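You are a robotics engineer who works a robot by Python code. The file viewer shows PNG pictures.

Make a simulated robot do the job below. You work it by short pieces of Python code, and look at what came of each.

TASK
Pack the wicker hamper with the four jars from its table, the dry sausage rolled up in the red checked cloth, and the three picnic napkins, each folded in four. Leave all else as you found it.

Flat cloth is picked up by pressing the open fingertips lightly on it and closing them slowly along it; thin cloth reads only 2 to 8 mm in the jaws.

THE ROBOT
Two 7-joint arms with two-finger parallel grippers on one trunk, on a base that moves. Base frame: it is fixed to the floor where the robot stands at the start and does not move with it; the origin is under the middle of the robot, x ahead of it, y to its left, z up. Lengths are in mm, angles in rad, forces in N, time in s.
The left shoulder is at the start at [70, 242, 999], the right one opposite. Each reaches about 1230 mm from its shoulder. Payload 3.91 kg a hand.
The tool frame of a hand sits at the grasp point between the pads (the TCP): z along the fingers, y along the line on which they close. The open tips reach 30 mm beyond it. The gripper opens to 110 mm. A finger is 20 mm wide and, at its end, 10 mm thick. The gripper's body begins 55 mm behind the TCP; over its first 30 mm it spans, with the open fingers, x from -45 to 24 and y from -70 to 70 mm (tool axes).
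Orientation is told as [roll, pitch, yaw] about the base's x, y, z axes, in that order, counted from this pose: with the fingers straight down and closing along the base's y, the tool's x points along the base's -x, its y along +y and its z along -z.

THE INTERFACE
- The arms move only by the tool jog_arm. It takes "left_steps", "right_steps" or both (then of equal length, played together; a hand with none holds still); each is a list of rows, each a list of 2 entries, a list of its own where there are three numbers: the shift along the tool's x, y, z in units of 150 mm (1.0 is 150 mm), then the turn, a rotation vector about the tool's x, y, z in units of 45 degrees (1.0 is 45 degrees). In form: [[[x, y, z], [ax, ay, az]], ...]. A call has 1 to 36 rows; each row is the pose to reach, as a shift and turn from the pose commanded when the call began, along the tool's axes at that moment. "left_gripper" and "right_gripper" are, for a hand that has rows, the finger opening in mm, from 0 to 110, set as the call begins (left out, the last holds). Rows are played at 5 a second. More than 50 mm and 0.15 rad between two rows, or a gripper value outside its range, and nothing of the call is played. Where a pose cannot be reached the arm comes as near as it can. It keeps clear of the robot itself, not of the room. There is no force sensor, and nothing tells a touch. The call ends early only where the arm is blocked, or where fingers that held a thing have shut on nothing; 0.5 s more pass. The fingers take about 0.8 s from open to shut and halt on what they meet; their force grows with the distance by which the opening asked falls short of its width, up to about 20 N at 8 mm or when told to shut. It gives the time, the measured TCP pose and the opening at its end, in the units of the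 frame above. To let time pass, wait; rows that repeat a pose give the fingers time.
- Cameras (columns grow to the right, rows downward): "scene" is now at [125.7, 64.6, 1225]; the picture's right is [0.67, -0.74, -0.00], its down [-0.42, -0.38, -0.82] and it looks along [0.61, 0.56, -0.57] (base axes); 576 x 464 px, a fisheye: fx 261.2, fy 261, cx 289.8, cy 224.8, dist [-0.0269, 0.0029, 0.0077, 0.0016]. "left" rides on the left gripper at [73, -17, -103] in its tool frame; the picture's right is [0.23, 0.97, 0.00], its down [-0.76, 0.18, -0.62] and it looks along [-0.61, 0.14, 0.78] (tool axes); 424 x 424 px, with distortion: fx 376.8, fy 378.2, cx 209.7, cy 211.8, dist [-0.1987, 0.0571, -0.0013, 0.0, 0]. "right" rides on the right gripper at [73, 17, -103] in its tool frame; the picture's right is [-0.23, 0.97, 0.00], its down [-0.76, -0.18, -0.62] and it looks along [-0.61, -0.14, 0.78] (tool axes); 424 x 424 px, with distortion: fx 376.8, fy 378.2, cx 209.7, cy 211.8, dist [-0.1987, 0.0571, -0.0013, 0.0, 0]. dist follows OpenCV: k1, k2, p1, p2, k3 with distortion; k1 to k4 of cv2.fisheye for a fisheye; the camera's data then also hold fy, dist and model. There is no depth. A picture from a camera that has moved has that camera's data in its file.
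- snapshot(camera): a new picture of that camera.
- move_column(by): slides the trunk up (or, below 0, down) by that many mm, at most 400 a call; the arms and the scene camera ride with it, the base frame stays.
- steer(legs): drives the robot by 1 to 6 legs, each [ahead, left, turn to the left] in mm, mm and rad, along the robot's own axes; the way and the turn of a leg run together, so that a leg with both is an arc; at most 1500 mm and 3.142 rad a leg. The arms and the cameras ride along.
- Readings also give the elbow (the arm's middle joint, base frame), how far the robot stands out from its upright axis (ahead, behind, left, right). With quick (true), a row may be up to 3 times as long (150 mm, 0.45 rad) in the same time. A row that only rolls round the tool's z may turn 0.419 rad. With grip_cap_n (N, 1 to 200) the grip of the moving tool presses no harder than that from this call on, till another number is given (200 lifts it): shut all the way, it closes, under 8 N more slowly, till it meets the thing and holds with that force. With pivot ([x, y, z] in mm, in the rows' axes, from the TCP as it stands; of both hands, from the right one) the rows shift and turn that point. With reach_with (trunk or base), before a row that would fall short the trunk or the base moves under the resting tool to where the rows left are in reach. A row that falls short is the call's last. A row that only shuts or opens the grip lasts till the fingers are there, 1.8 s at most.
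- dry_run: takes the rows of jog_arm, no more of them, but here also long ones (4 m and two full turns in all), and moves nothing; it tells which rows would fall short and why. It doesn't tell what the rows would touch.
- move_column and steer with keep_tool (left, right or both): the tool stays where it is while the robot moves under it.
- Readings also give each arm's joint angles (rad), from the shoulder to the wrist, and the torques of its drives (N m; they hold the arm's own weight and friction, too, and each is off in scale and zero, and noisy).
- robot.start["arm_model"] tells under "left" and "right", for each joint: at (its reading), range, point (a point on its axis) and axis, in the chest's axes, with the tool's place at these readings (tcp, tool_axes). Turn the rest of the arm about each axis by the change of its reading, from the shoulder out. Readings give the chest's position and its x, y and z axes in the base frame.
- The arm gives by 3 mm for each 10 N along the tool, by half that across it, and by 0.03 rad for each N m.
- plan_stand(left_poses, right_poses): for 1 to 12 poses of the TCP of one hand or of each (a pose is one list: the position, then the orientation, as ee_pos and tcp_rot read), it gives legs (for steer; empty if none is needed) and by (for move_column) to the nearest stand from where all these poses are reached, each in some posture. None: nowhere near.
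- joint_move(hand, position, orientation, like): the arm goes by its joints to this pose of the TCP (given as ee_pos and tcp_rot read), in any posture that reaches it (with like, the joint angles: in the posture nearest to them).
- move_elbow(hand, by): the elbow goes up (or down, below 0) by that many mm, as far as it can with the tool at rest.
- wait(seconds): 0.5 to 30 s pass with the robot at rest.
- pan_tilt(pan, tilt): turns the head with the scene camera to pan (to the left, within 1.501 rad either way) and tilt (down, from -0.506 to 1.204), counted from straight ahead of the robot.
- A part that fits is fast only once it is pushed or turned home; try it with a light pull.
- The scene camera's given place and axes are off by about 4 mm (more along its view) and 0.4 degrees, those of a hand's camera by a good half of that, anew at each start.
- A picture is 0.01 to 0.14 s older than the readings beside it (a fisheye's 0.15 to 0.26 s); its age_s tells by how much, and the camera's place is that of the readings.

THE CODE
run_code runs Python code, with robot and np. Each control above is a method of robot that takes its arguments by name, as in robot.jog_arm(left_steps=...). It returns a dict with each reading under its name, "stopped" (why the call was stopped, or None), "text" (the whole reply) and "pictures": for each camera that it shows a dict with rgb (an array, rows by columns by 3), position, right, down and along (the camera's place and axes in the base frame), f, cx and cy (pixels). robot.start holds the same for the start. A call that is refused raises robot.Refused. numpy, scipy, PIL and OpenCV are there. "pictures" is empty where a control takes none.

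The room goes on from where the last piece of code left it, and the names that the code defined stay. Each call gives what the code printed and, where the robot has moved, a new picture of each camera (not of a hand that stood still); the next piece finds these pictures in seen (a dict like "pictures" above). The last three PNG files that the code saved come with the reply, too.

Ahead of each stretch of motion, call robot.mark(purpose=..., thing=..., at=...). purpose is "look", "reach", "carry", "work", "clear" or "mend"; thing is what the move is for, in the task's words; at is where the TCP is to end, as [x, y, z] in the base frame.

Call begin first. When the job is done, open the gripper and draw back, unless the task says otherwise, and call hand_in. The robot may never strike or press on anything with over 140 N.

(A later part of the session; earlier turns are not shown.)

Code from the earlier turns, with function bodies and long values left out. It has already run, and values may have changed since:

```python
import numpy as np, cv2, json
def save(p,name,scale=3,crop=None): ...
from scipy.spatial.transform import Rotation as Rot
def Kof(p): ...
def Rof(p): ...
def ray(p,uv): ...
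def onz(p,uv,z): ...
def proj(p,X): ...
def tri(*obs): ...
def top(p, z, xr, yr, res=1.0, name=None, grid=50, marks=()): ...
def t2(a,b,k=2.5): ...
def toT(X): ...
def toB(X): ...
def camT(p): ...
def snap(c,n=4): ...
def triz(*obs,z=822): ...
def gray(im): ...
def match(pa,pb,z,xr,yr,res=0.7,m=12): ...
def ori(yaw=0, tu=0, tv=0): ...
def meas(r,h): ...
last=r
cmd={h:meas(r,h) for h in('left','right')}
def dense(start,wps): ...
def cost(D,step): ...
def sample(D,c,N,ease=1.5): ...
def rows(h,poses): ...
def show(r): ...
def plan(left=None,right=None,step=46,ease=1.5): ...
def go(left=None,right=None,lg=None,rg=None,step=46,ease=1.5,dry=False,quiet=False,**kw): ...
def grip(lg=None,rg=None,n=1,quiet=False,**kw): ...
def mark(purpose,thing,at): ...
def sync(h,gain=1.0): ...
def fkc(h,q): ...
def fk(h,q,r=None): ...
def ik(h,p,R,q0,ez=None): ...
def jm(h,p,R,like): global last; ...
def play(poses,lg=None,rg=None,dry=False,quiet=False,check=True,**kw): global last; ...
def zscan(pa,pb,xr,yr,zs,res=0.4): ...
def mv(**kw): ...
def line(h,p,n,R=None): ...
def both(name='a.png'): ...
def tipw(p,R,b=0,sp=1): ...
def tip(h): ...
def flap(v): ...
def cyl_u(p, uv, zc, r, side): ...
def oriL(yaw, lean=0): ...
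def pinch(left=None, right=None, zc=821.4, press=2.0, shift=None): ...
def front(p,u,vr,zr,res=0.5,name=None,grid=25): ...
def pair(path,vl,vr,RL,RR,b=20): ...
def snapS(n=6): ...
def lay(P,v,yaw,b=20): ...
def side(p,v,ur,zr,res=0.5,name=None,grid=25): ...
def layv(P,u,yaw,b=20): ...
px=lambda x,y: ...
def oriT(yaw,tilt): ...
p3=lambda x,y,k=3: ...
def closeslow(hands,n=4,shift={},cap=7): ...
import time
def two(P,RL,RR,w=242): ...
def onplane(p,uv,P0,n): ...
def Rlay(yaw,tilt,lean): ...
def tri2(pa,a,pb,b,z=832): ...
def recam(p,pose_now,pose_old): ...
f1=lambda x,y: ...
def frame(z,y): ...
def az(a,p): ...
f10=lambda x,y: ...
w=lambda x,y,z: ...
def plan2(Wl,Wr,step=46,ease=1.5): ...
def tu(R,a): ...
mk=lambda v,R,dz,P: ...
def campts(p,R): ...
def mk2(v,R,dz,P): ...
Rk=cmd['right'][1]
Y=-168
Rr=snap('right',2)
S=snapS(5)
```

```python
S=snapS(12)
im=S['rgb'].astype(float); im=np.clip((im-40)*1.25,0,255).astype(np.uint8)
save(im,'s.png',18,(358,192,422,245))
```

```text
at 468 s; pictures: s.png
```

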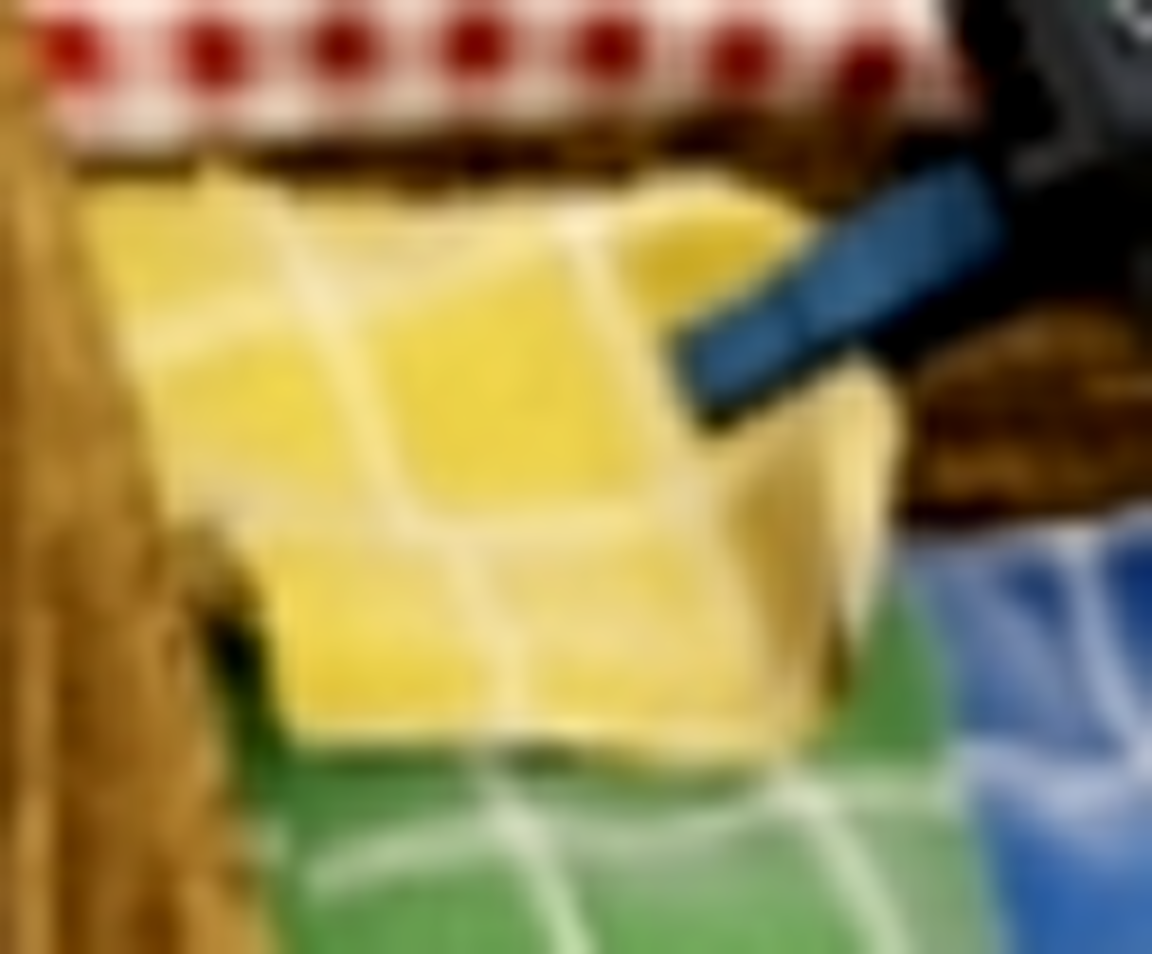

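```python
mark('clear','yellow napkin',(715,330,985))
grip(rg=16,quiet=True)
Rt=cmd['right'][1]; T=tip('right')
go(right=[tipw(T-48*Rt[:,2],Rt,12,0.6),tipw((700,285,935),ori(Y,0,18),25),tipw((715,335,955),ori(-172))],step=34)
Rr=snap('right',3); save(Rr,'r.png',3,(0,0,424,300))
S=snapS(6)
top(S,832,(470,820),(90,460),0.4,'top.png',grid=50)
top(Rr,832,(520,790),(160,460),0.33,'top2.png',grid=50);
```

```text
left pos [ 559.5 1079.8 1109.8] err [-0.5 -0.2 -0.2] rerr [-0.002  0.004  0.001] w 60.3 q [2.0, 1.37, -2.02, 2.28, 1.61, -1.49, -0.68] elb [ 208. 1443. 1342.]
right pos [715.  335.4 985.6] err [-0.   0.4  0.6] rerr [ 0.    -0.003 -0.001] w 16.0 q [1.52, 1.06, -1.74, 1.93, -1.68, 1.38, 0.74] elb [ 365.  -20. 1277.]
stopped None clock 471.7
at 472 s; pictures: scene, right, r.png, top.png, top2.png
```

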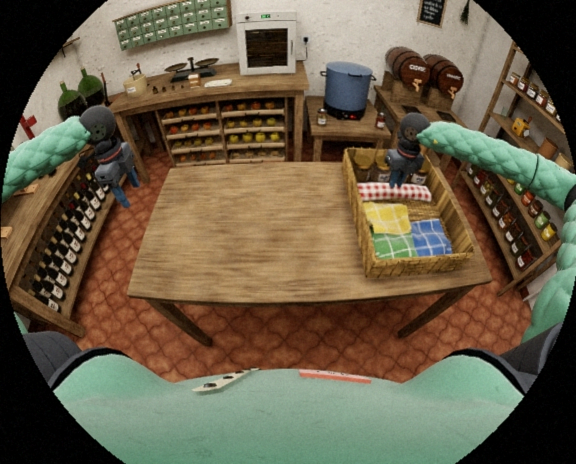

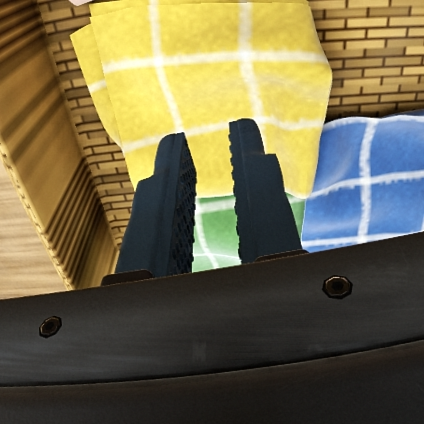

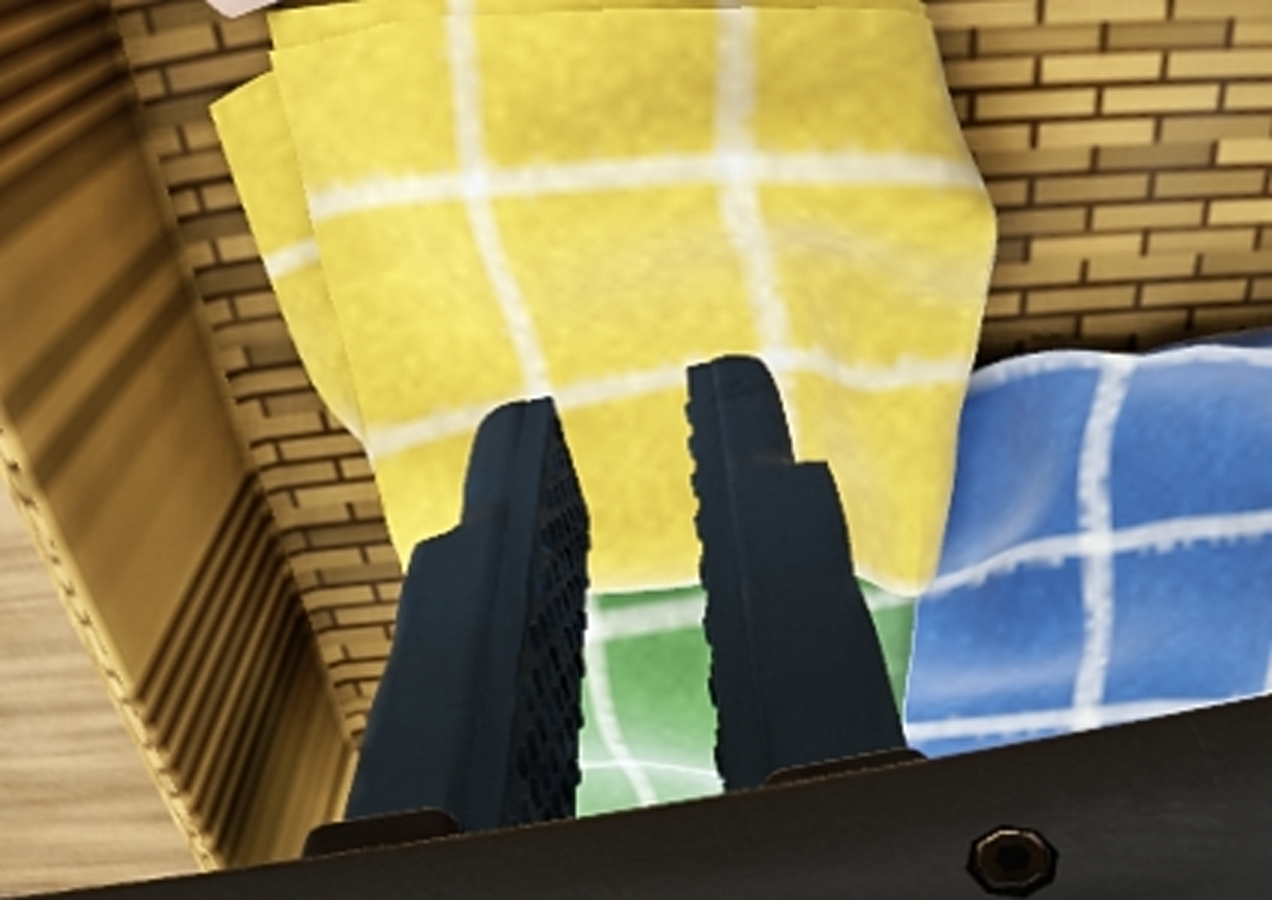

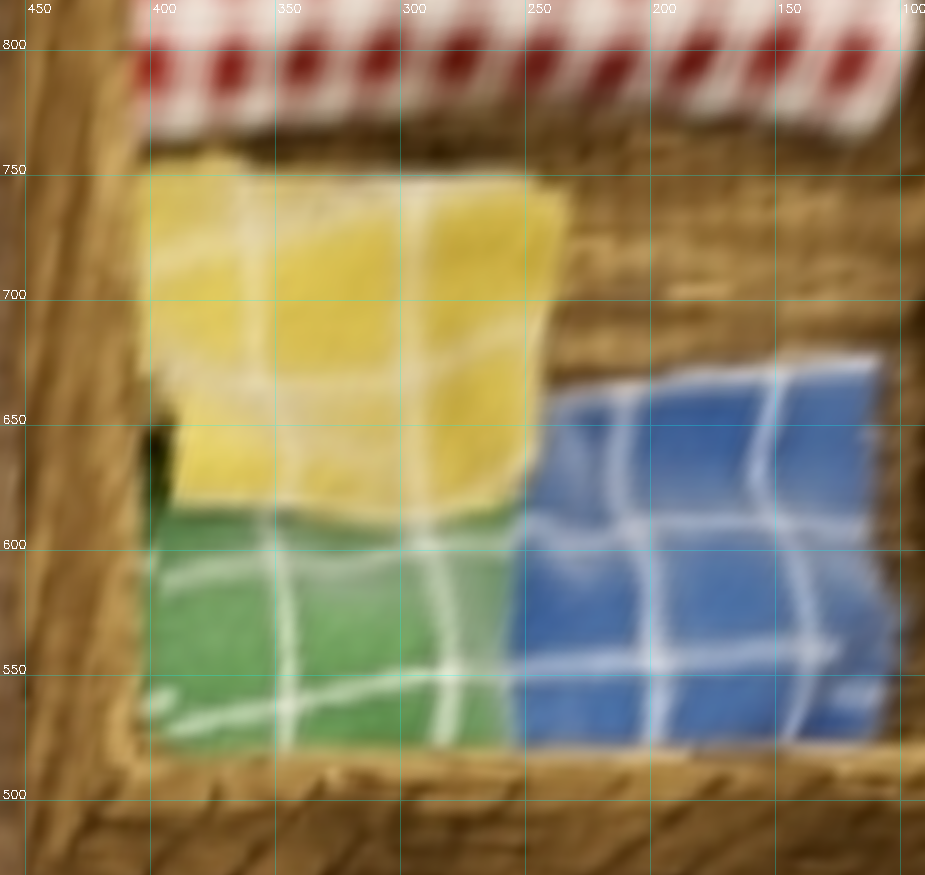

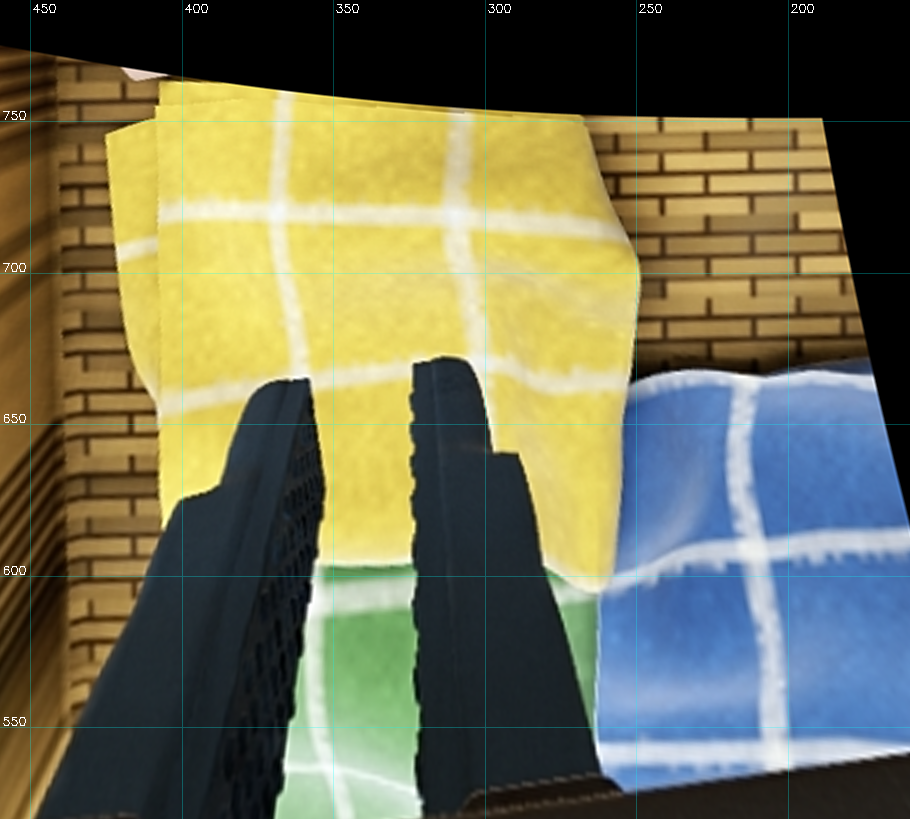

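```python
for nm,a,b in [('x1',(741,295),(719,309)),('x2',(669,295),(668,303)),('x3',(724,360),(720,368)),('x4',(665,355),(664,362)),('nc',(636,249),(594,262)),('e2',(695,242),(664,253)),('e1',(745,235),(712,254)),('nl',(617,390),(603,405))]:
    print(nm,tri2(S,a,Rr,b))
```

```text
x1 (array([723.6, 308.4, 851.7]), [2.2, 2.2])
x2 (array([667.6, 300. , 834.4]), [3.5, 3.5])
x3 (array([720.3, 364.8, 837.6]), [2.6, 2.6])
x4 (array([663.9, 359. , 834.7]), [2.9, 2.9])
nc (array([614.8, 268.1, 860. ]), [1.0, 1.0])
e2 (array([675.1, 258.6, 855.6]), [1.2, 1.2])
e1 (array([719.1, 258. , 860.2]), [4.0, 4.0])
nl (array([609.9, 398.3, 843.8]), [3.6, 3.6])
at 472 s; pictures: none, as the robot has not moved
```

```python
Rk=ori(-90)
mark('work','yellow napkin',(680,276,864))
go(right=[tipw((680,284,895),Rk,15),tipw((680,282,866),Rk,5,0.5),tipw((680,276,835),Rk,0,0.25)],rg=82)
Rr=snap('right',2); save(Rr,'r0.png',2,(0,0,424,300))
mark('clear','yellow napkin',(660,330,1060))
go(right=[tipw((680,276,900),Rk,20,0.7),tipw((665,330,1030),Rk)],rg=None,quiet=True)
Rr=snap('right',3); save(Rr,'r.png',3,(0,0,424,300))
S=snapS(6)
top(S,832,(470,820),(90,460),0.4,'top.png',grid=50);
```

```text
left pos [ 559.6 1079.3 1109.8] err [-0.4 -0.7 -0.2] rerr [-0.002  0.004  0.001] w 60.3 q [2.0, 1.37, -2.02, 2.28, 1.61, -1.49, -0.68] elb [ 209. 1443. 1342.]
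right pos [679.7 275.5 865.5] err [-0.3 -0.5  0.5] rerr [-0.003  0.002  0.001] w 81.9 q [1.42, 1.12, -1.86, 1.9, -1.78, 1.2, -0.75] elb [ 331.  -37. 1249.]
stopped None clock 475.2
at 477 s; pictures: scene, right, r0.png, r.png, top.png
```

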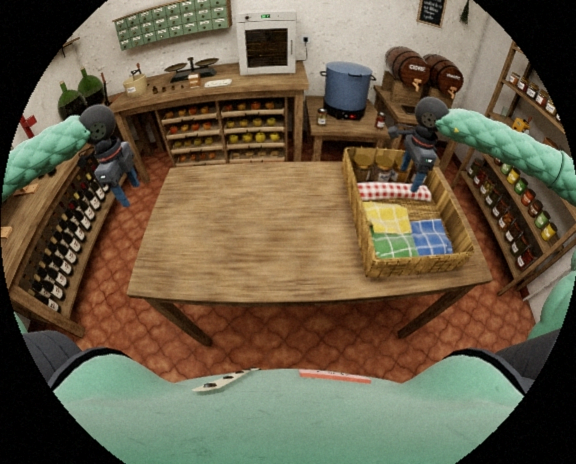

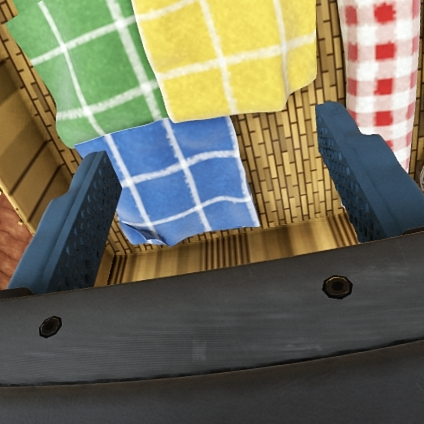

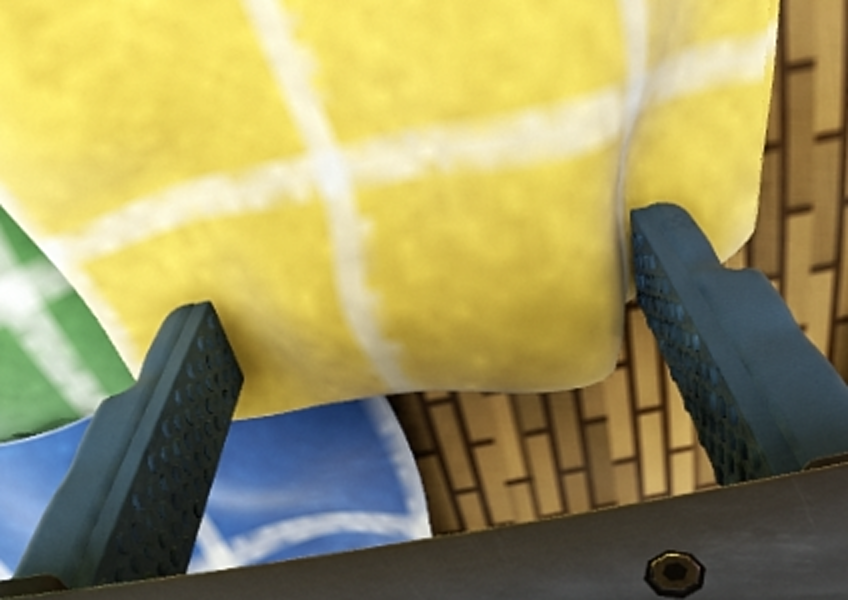

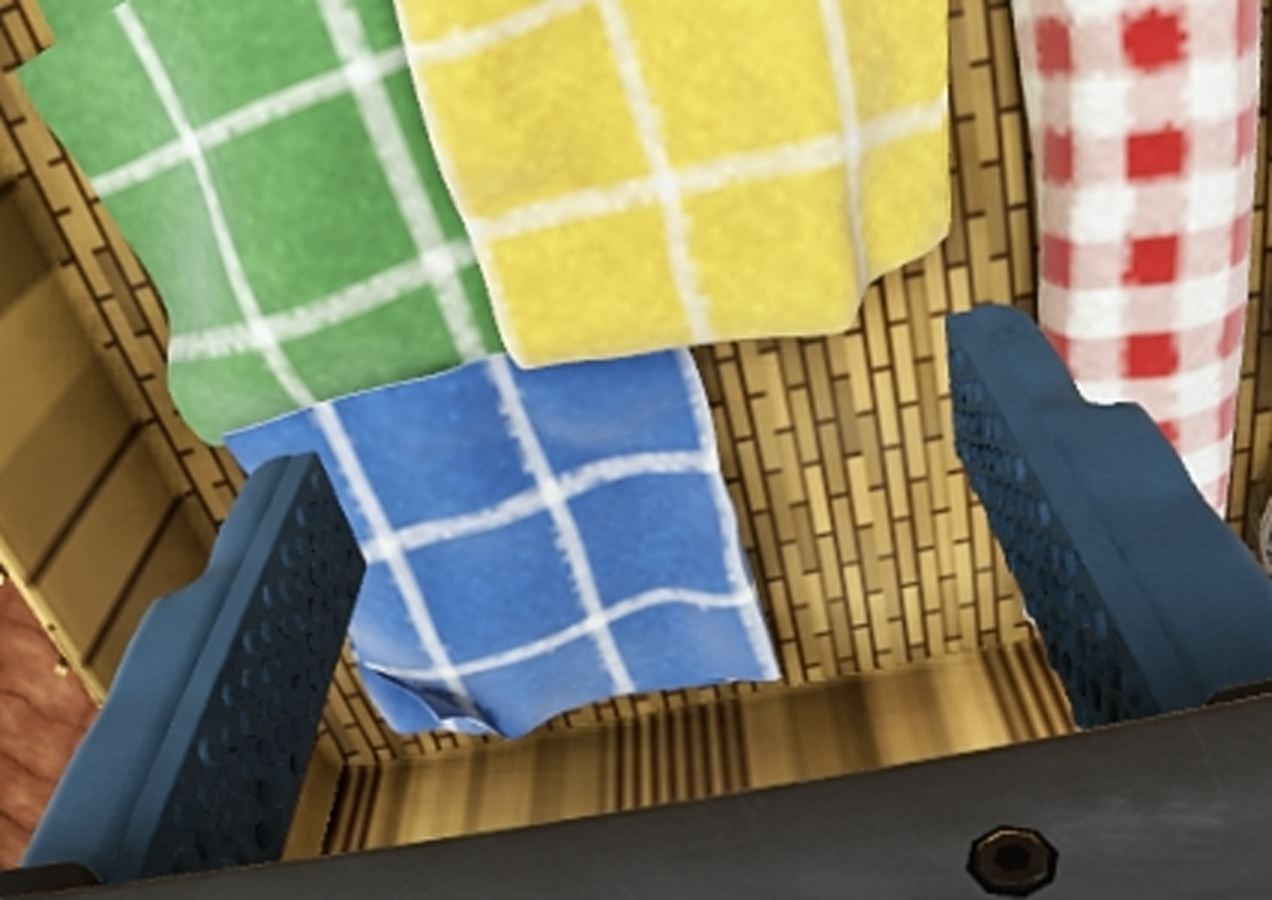

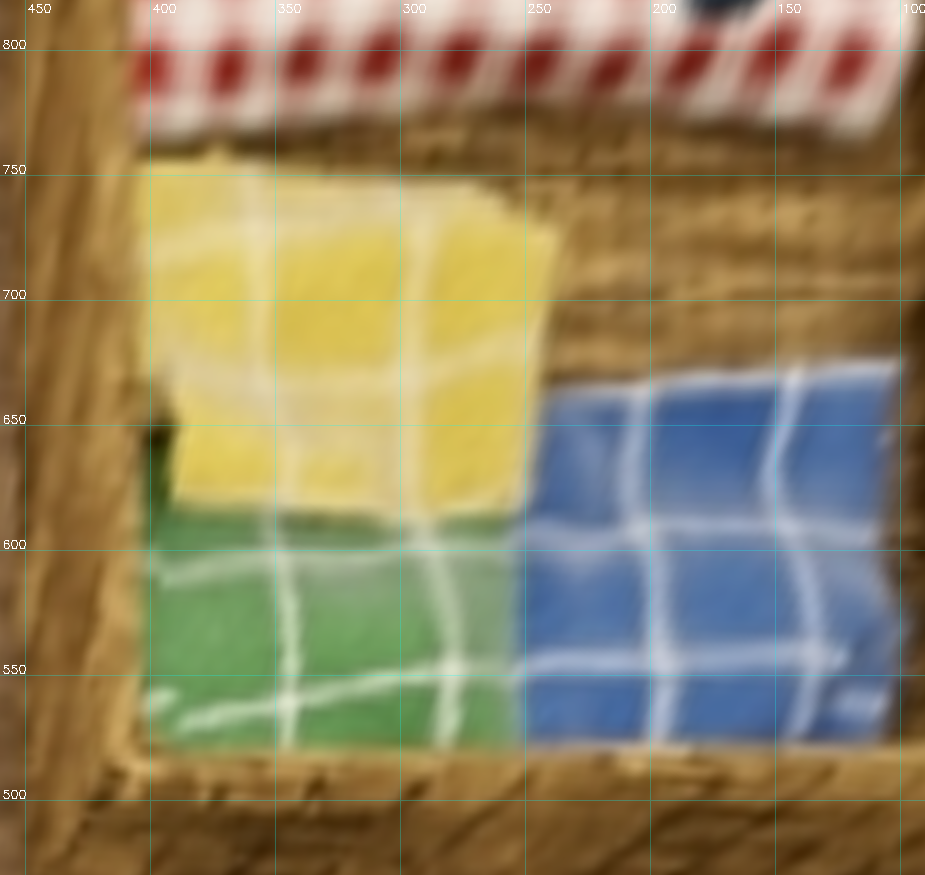

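```python
save(Rr,'r.png',12,(105,195,185,255))
Rold=recam(Rr,meas(last,'right'),(np.array([639.1,235.2,1000.3]),Rot.from_rotvec([-0.001,0.002,0.002]).as_matrix()@ori(-165)))
for a in [(365,662),(372,668)]:
    print(tri((Rr,p3(*a)),(Rold,p3(945,555))))
print('lower corner',onz(Rr,p3(395,732),832).round(),onz(Rold,p3(982,583),832).round())
print('hinge',tri((Rr,p3(505,738)),(Rold,p3(1058,462))))
for nm,a,b in [('x1',(736,290),(852,143)),('x2',(669,294),(668,185))]:
    print(nm,tri((S,tuple(proj(S,[a[0],a[1],832]))),(Rr,p3(*b))))
```

```text
(array([497.4, 119.8, 786.4]), [0.7, 0.7])
(array([504.1, 123.5, 796.3]), [0.7, 0.7])
lower corner [517. 116. 832.] [519. 123. 832.]
hinge (array([566.6, 114.7, 843.7]), [1.9, 1.9])
x1 (array([722.2, 304.7, 848. ]), [5.2, 5.2])
x2 (array([669.7, 299. , 831.5]), [5.0, 5.0])
at 477 s; pictures: r.png
```

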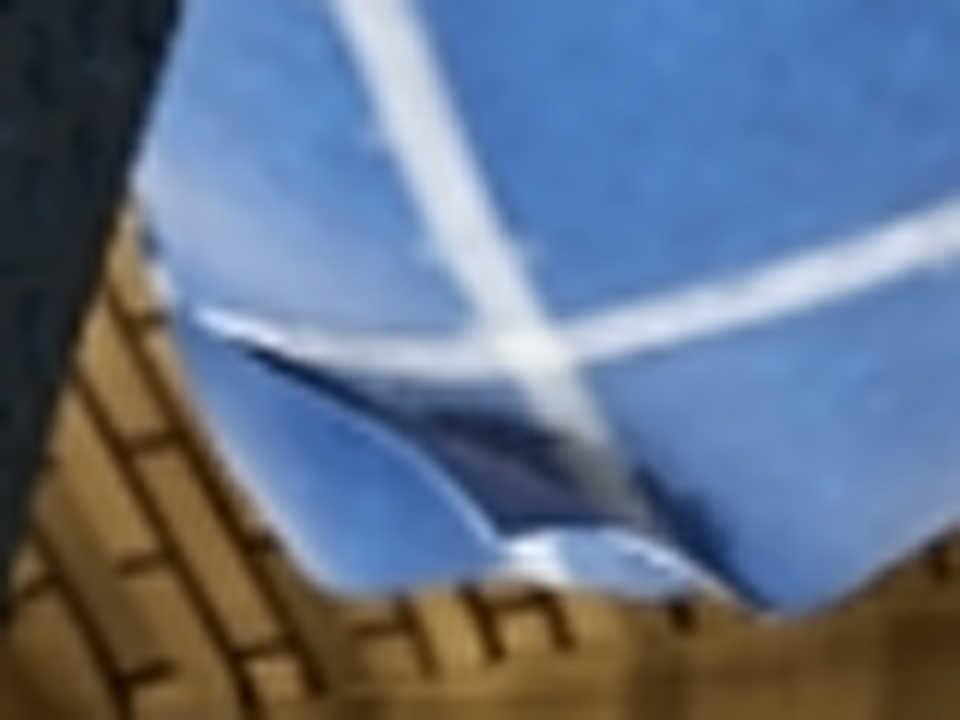

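```python
f12=lambda x,y:(105+(x+.5)/12-.5,195+(y+.5)/12-.5)
print('tip',tri((Rr,f12(500,545)),(Rold,p3(945,555))))
print('h1',tri((Rr,f12(195,312)),(Rold,p3(862,572))))
print('h2',tri((Rr,f12(770,612)),(Rold,p3(1058,462))))
print('cross',tri((Rr,f12(525,352)),(Rold,p3(912,508))))
```

```text
tip (array([554.7, 151. , 870.4]), [0.4, 0.4])
h1 (array([525.8, 162.5, 841.5]), [2.6, 2.6])
h2 (array([567.5, 115.4, 844.7]), [1.6, 1.6])
cross (array([556. , 155.8, 850.2]), [0.2, 0.2])
at 477 s; pictures: none, as the robot has not moved
```

```python
def bodypts(tipp,R):
    P_=[(x,y,-s) for x in(-45,24) for y in(-70,70) for s in(85,100,115,130)]+[(100,30,-135),(100,5,-135)]
    return np.array([np.array(tipp)+R@np.array(c,float) for c in P_])
Rp=ori(-90,-20,-22)
for T,R in [((528,128,856),ori(-90)),((529,129,848),ori(-90,-10,-11)),((531,131,839),Rp)]:
    B=bodypts(T,R); low=B[B[:,2]<938]; print(T,low.min(0).round() if len(low) else 'above', B[:,2].min().round())
```

```text
(528, 128, 856) above 941.0
(529, 129, 848) [474. 100. 914.] 914.0
(531, 131, 839) [492. 116. 881.] 881.0
at 477 s; pictures: none, as the robot has not moved
```

```python
mark('work','blue napkin',np.array([531,130,839])-30*Rp[:,2])
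go(right=[tipw((600,200,905),Rp,20),tipw((582,178,857),Rp,8,0.6),tipw((556,152,853),Rp,8,0.3),tipw((539,137,845),Rp,6,0.25),tipw((531,130,839),Rp,0,0.2)],rg=0)
Rr=snap('right',2); save(Rr,'r0.png',2,(0,0,424,300))
mark('clear','blue napkin',(600,260,1030))
go(right=[tipw(np.array([531,130,839])-45*Rp[:,2]+[0,0,12],Rp,15,0.6),tipw((590,255,1000),ori(-105))],quiet=True)
Rr=snap('right',3); save(Rr,'r.png',3,(0,0,424,300))
S=snapS(6)
top(S,832,(470,820),(90,460),0.4,'top.png',grid=50);
```

```text
left pos [ 559.6 1078.8 1110.1] err [-0.4 -1.2  0.1] rerr [-0.002  0.004  0.001] w 60.3 q [2.02, 1.37, -2.05, 2.28, 1.61, -1.48, -0.68] elb [ 210. 1443. 1344.]
right pos [540.7 140.9 866.1] err [-0.3 -0.1  1. ] rerr [ 0.001  0.    -0.001] w 0.0 q [1.49, 1.28, -2.01, 1.99, -1.86, 1.62, -0.79] elb [ 256.  -73. 1267.]
stopped None clock 480.8
at 483 s; pictures: scene, right, r0.png, r.png, top.png
```

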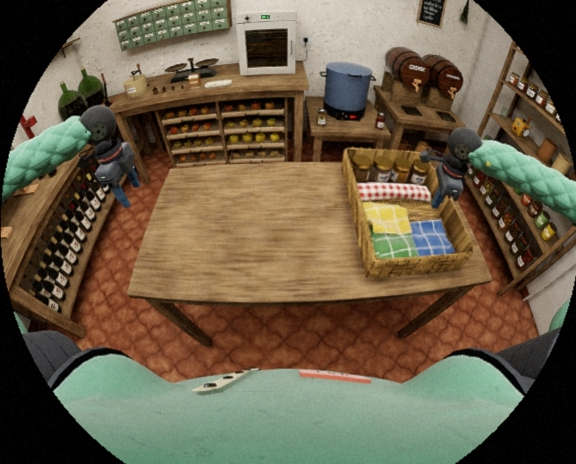

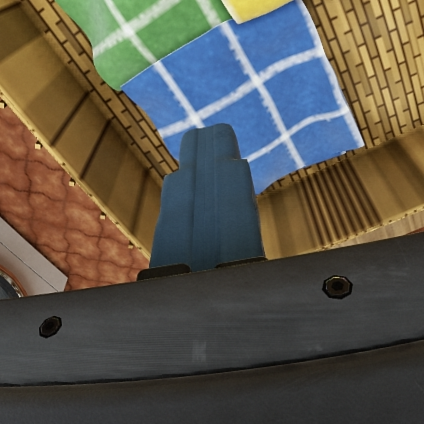

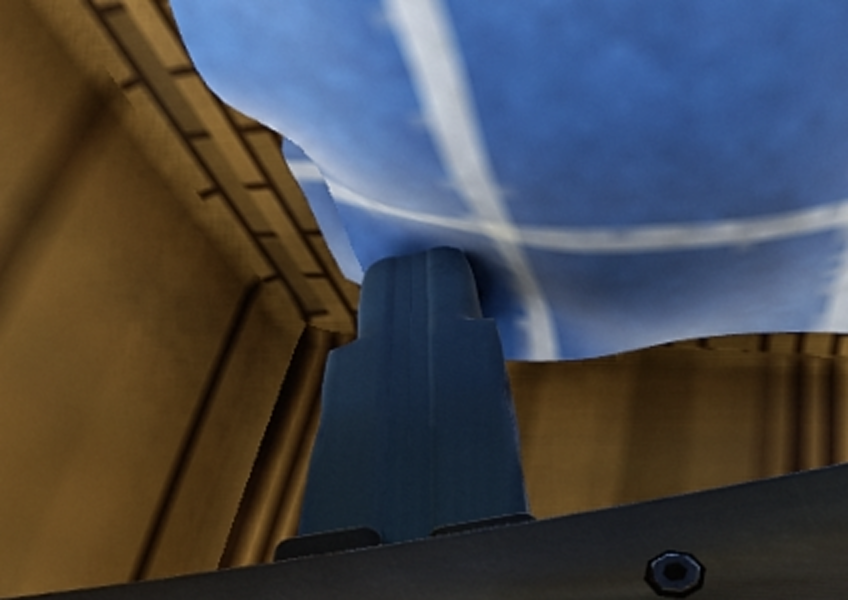

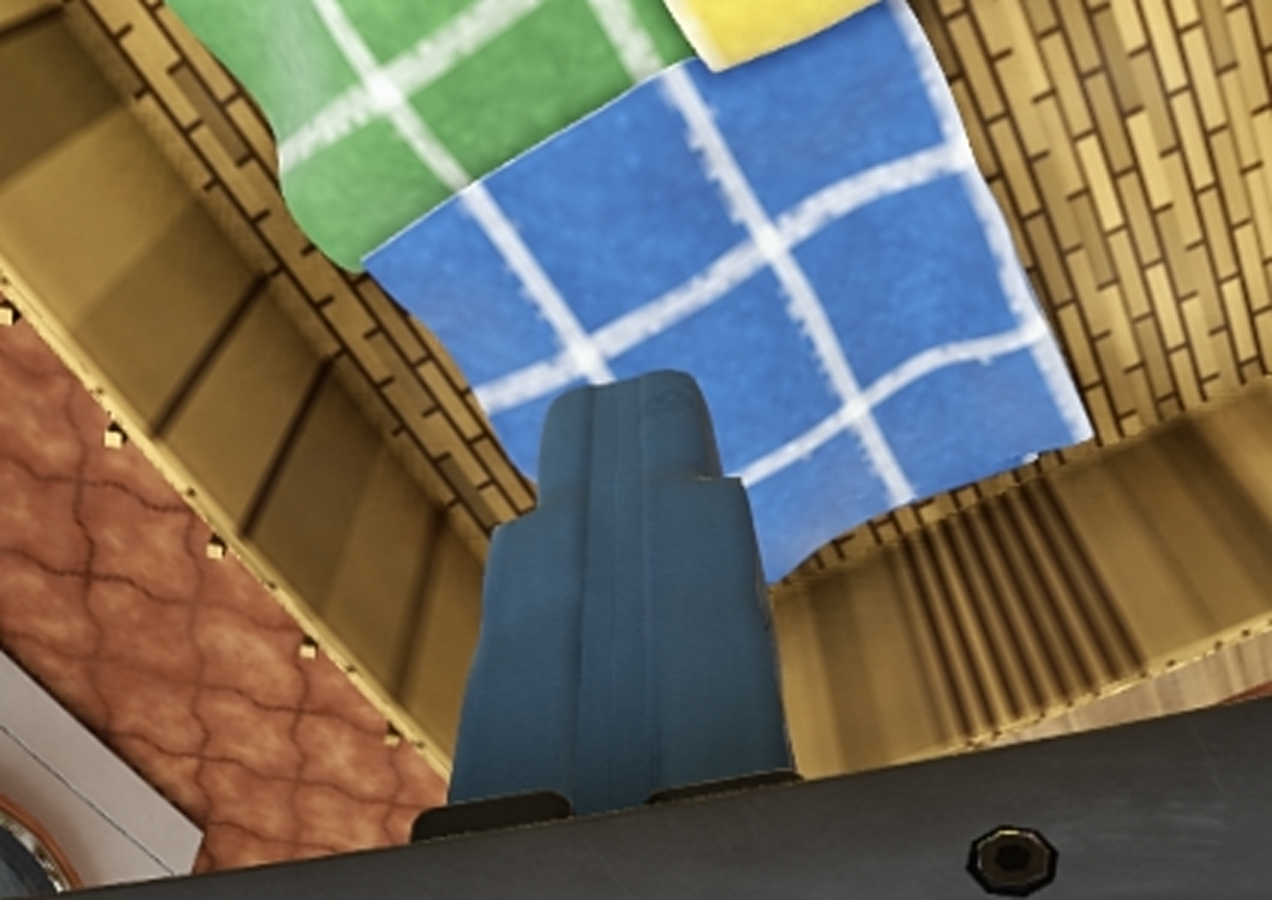

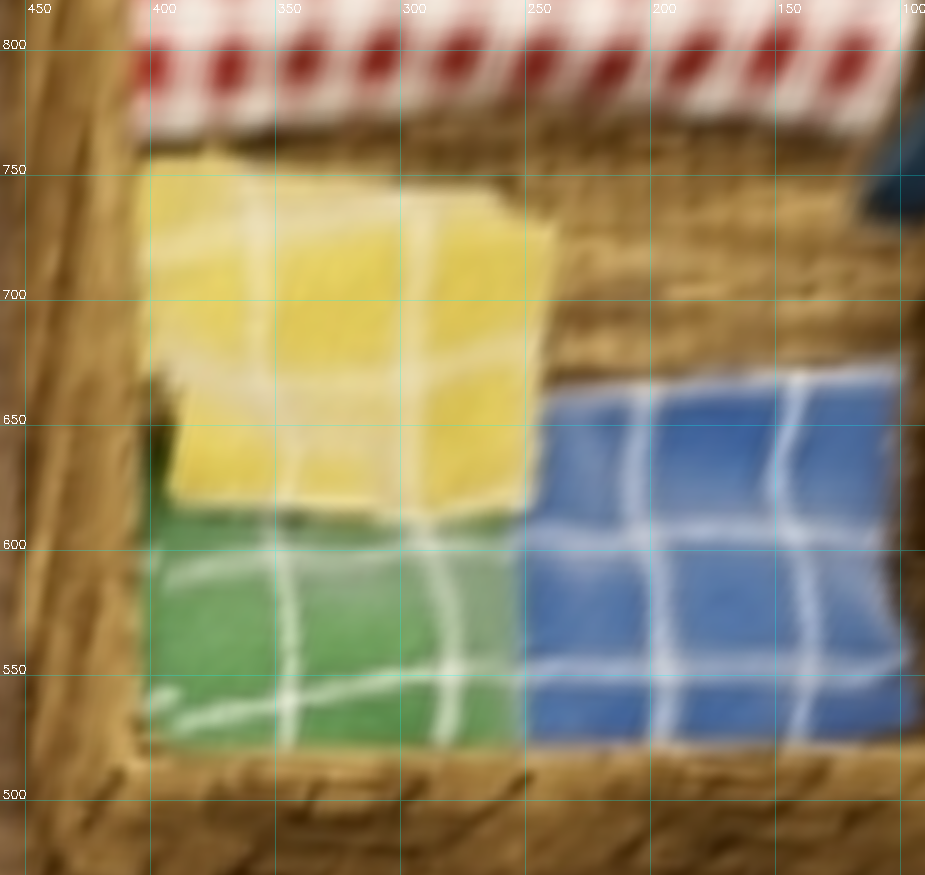

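```python
mark('clear','hamper',(470,400,1200))
go(right=[tipw((560,290,1100),ori(-100),50),tipw((470,400,1170),ori(-90))],rg=90)
time.sleep(1)
S=snapS(8); save(S,'s.png',7,(335,135,490,285))
save(S,'all.png',2)
Rr=snap('right',3); save(Rr,'r.png',2)
```

```text
left pos [ 559.6 1079.8 1109.8] err [-0.4 -0.2 -0.2] rerr [-0.002  0.004  0.001] w 60.3 q [2.02, 1.37, -2.05, 2.28, 1.62, -1.48, -0.68] elb [ 210. 1443. 1344.]
right pos [ 470.   400.8 1200.1] err [-0.   0.8  0.1] rerr [-0.004 -0.002  0.001] w 90.3 q [1.85, 1.23, -1.62, 2.49, -1.35, 1.63, -0.31] elb [ 276.  -63. 1356.]
stopped None clock 485.4
at 485 s; pictures: scene, right, s.png, all.png, r.png
```

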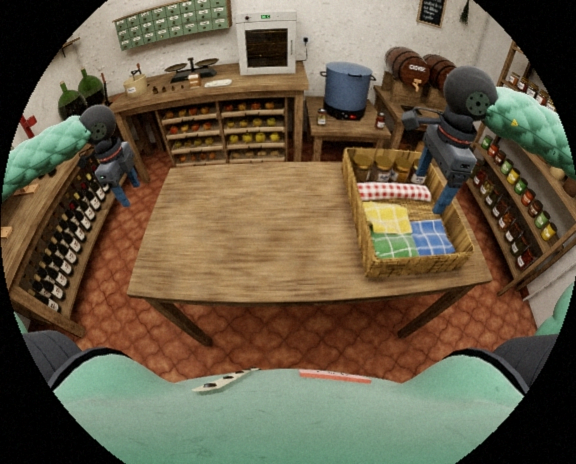

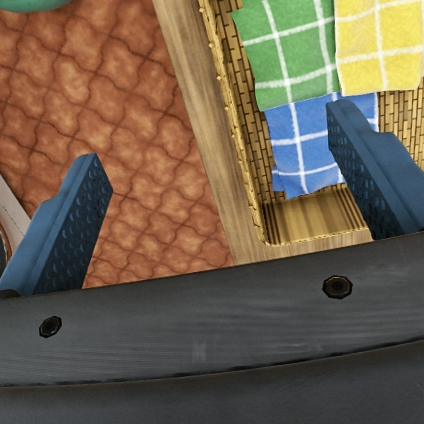

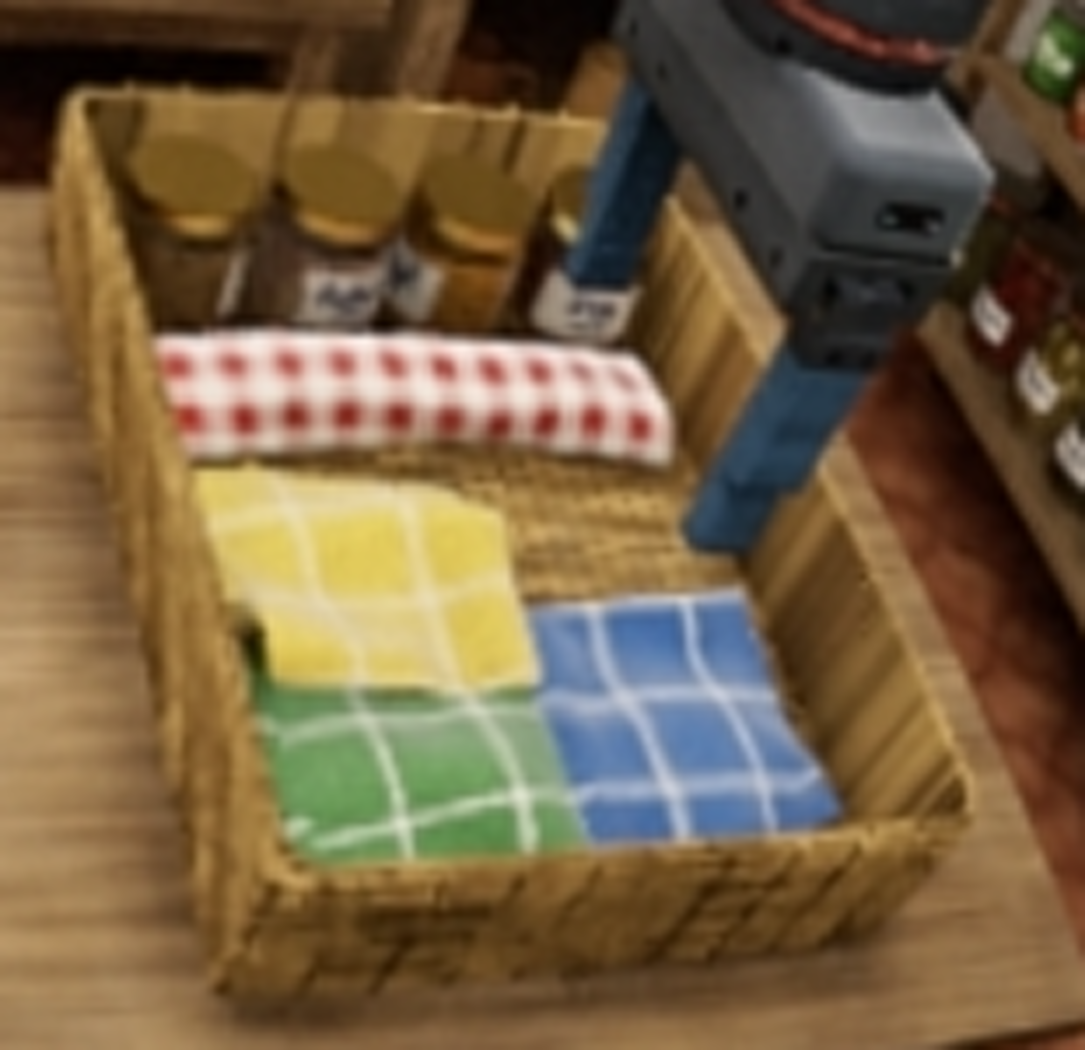

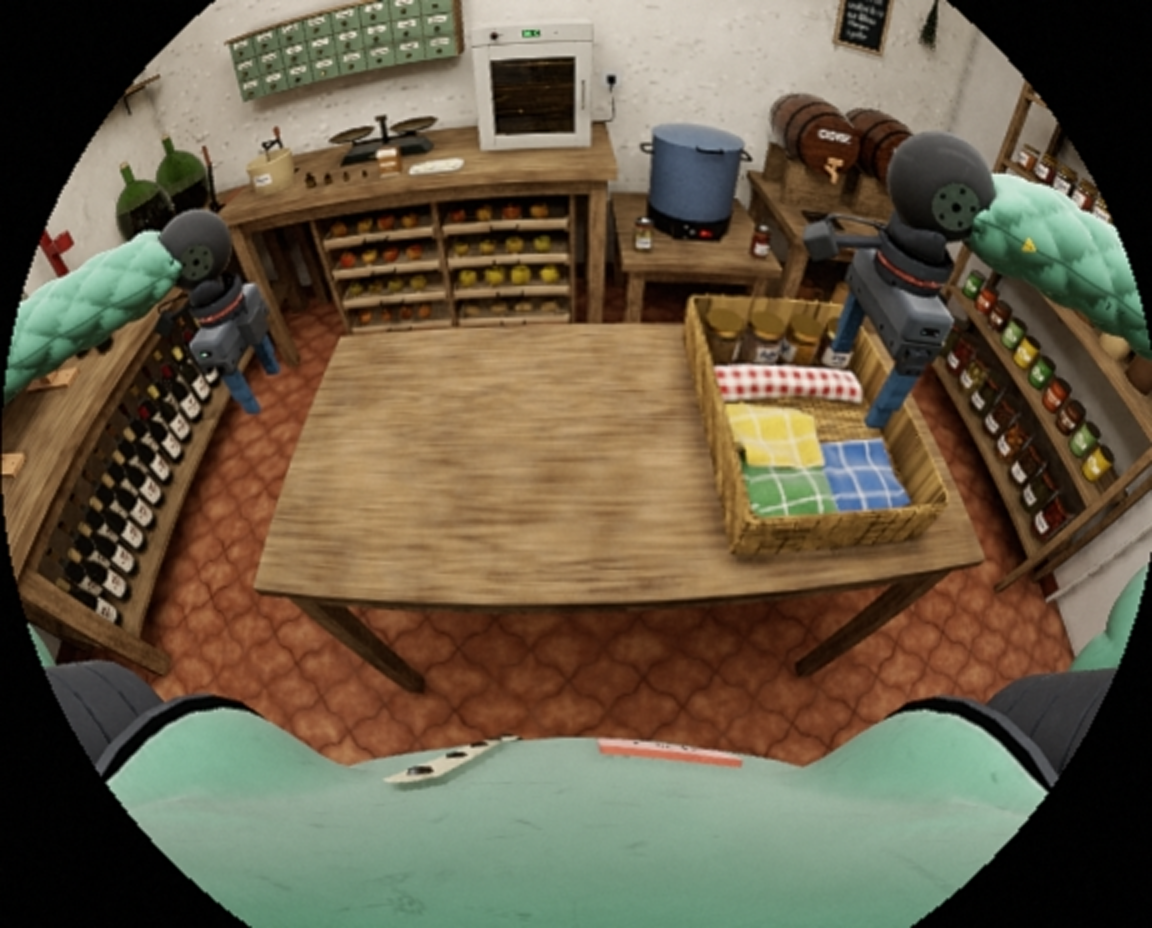

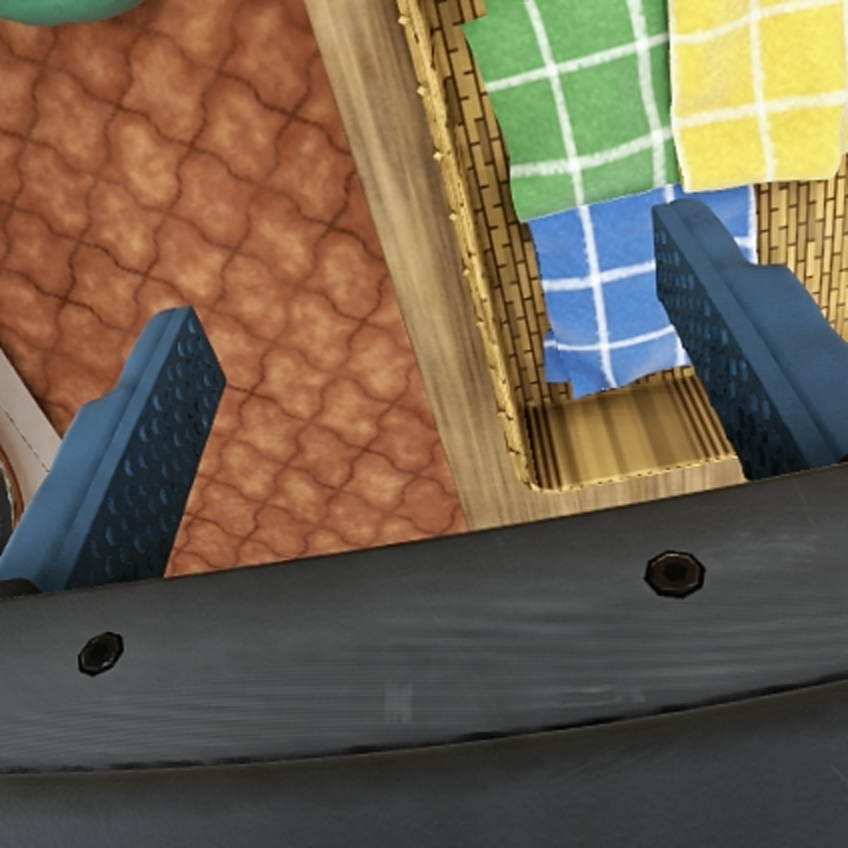

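Request:
hand_in()

```text
Handed in.
```

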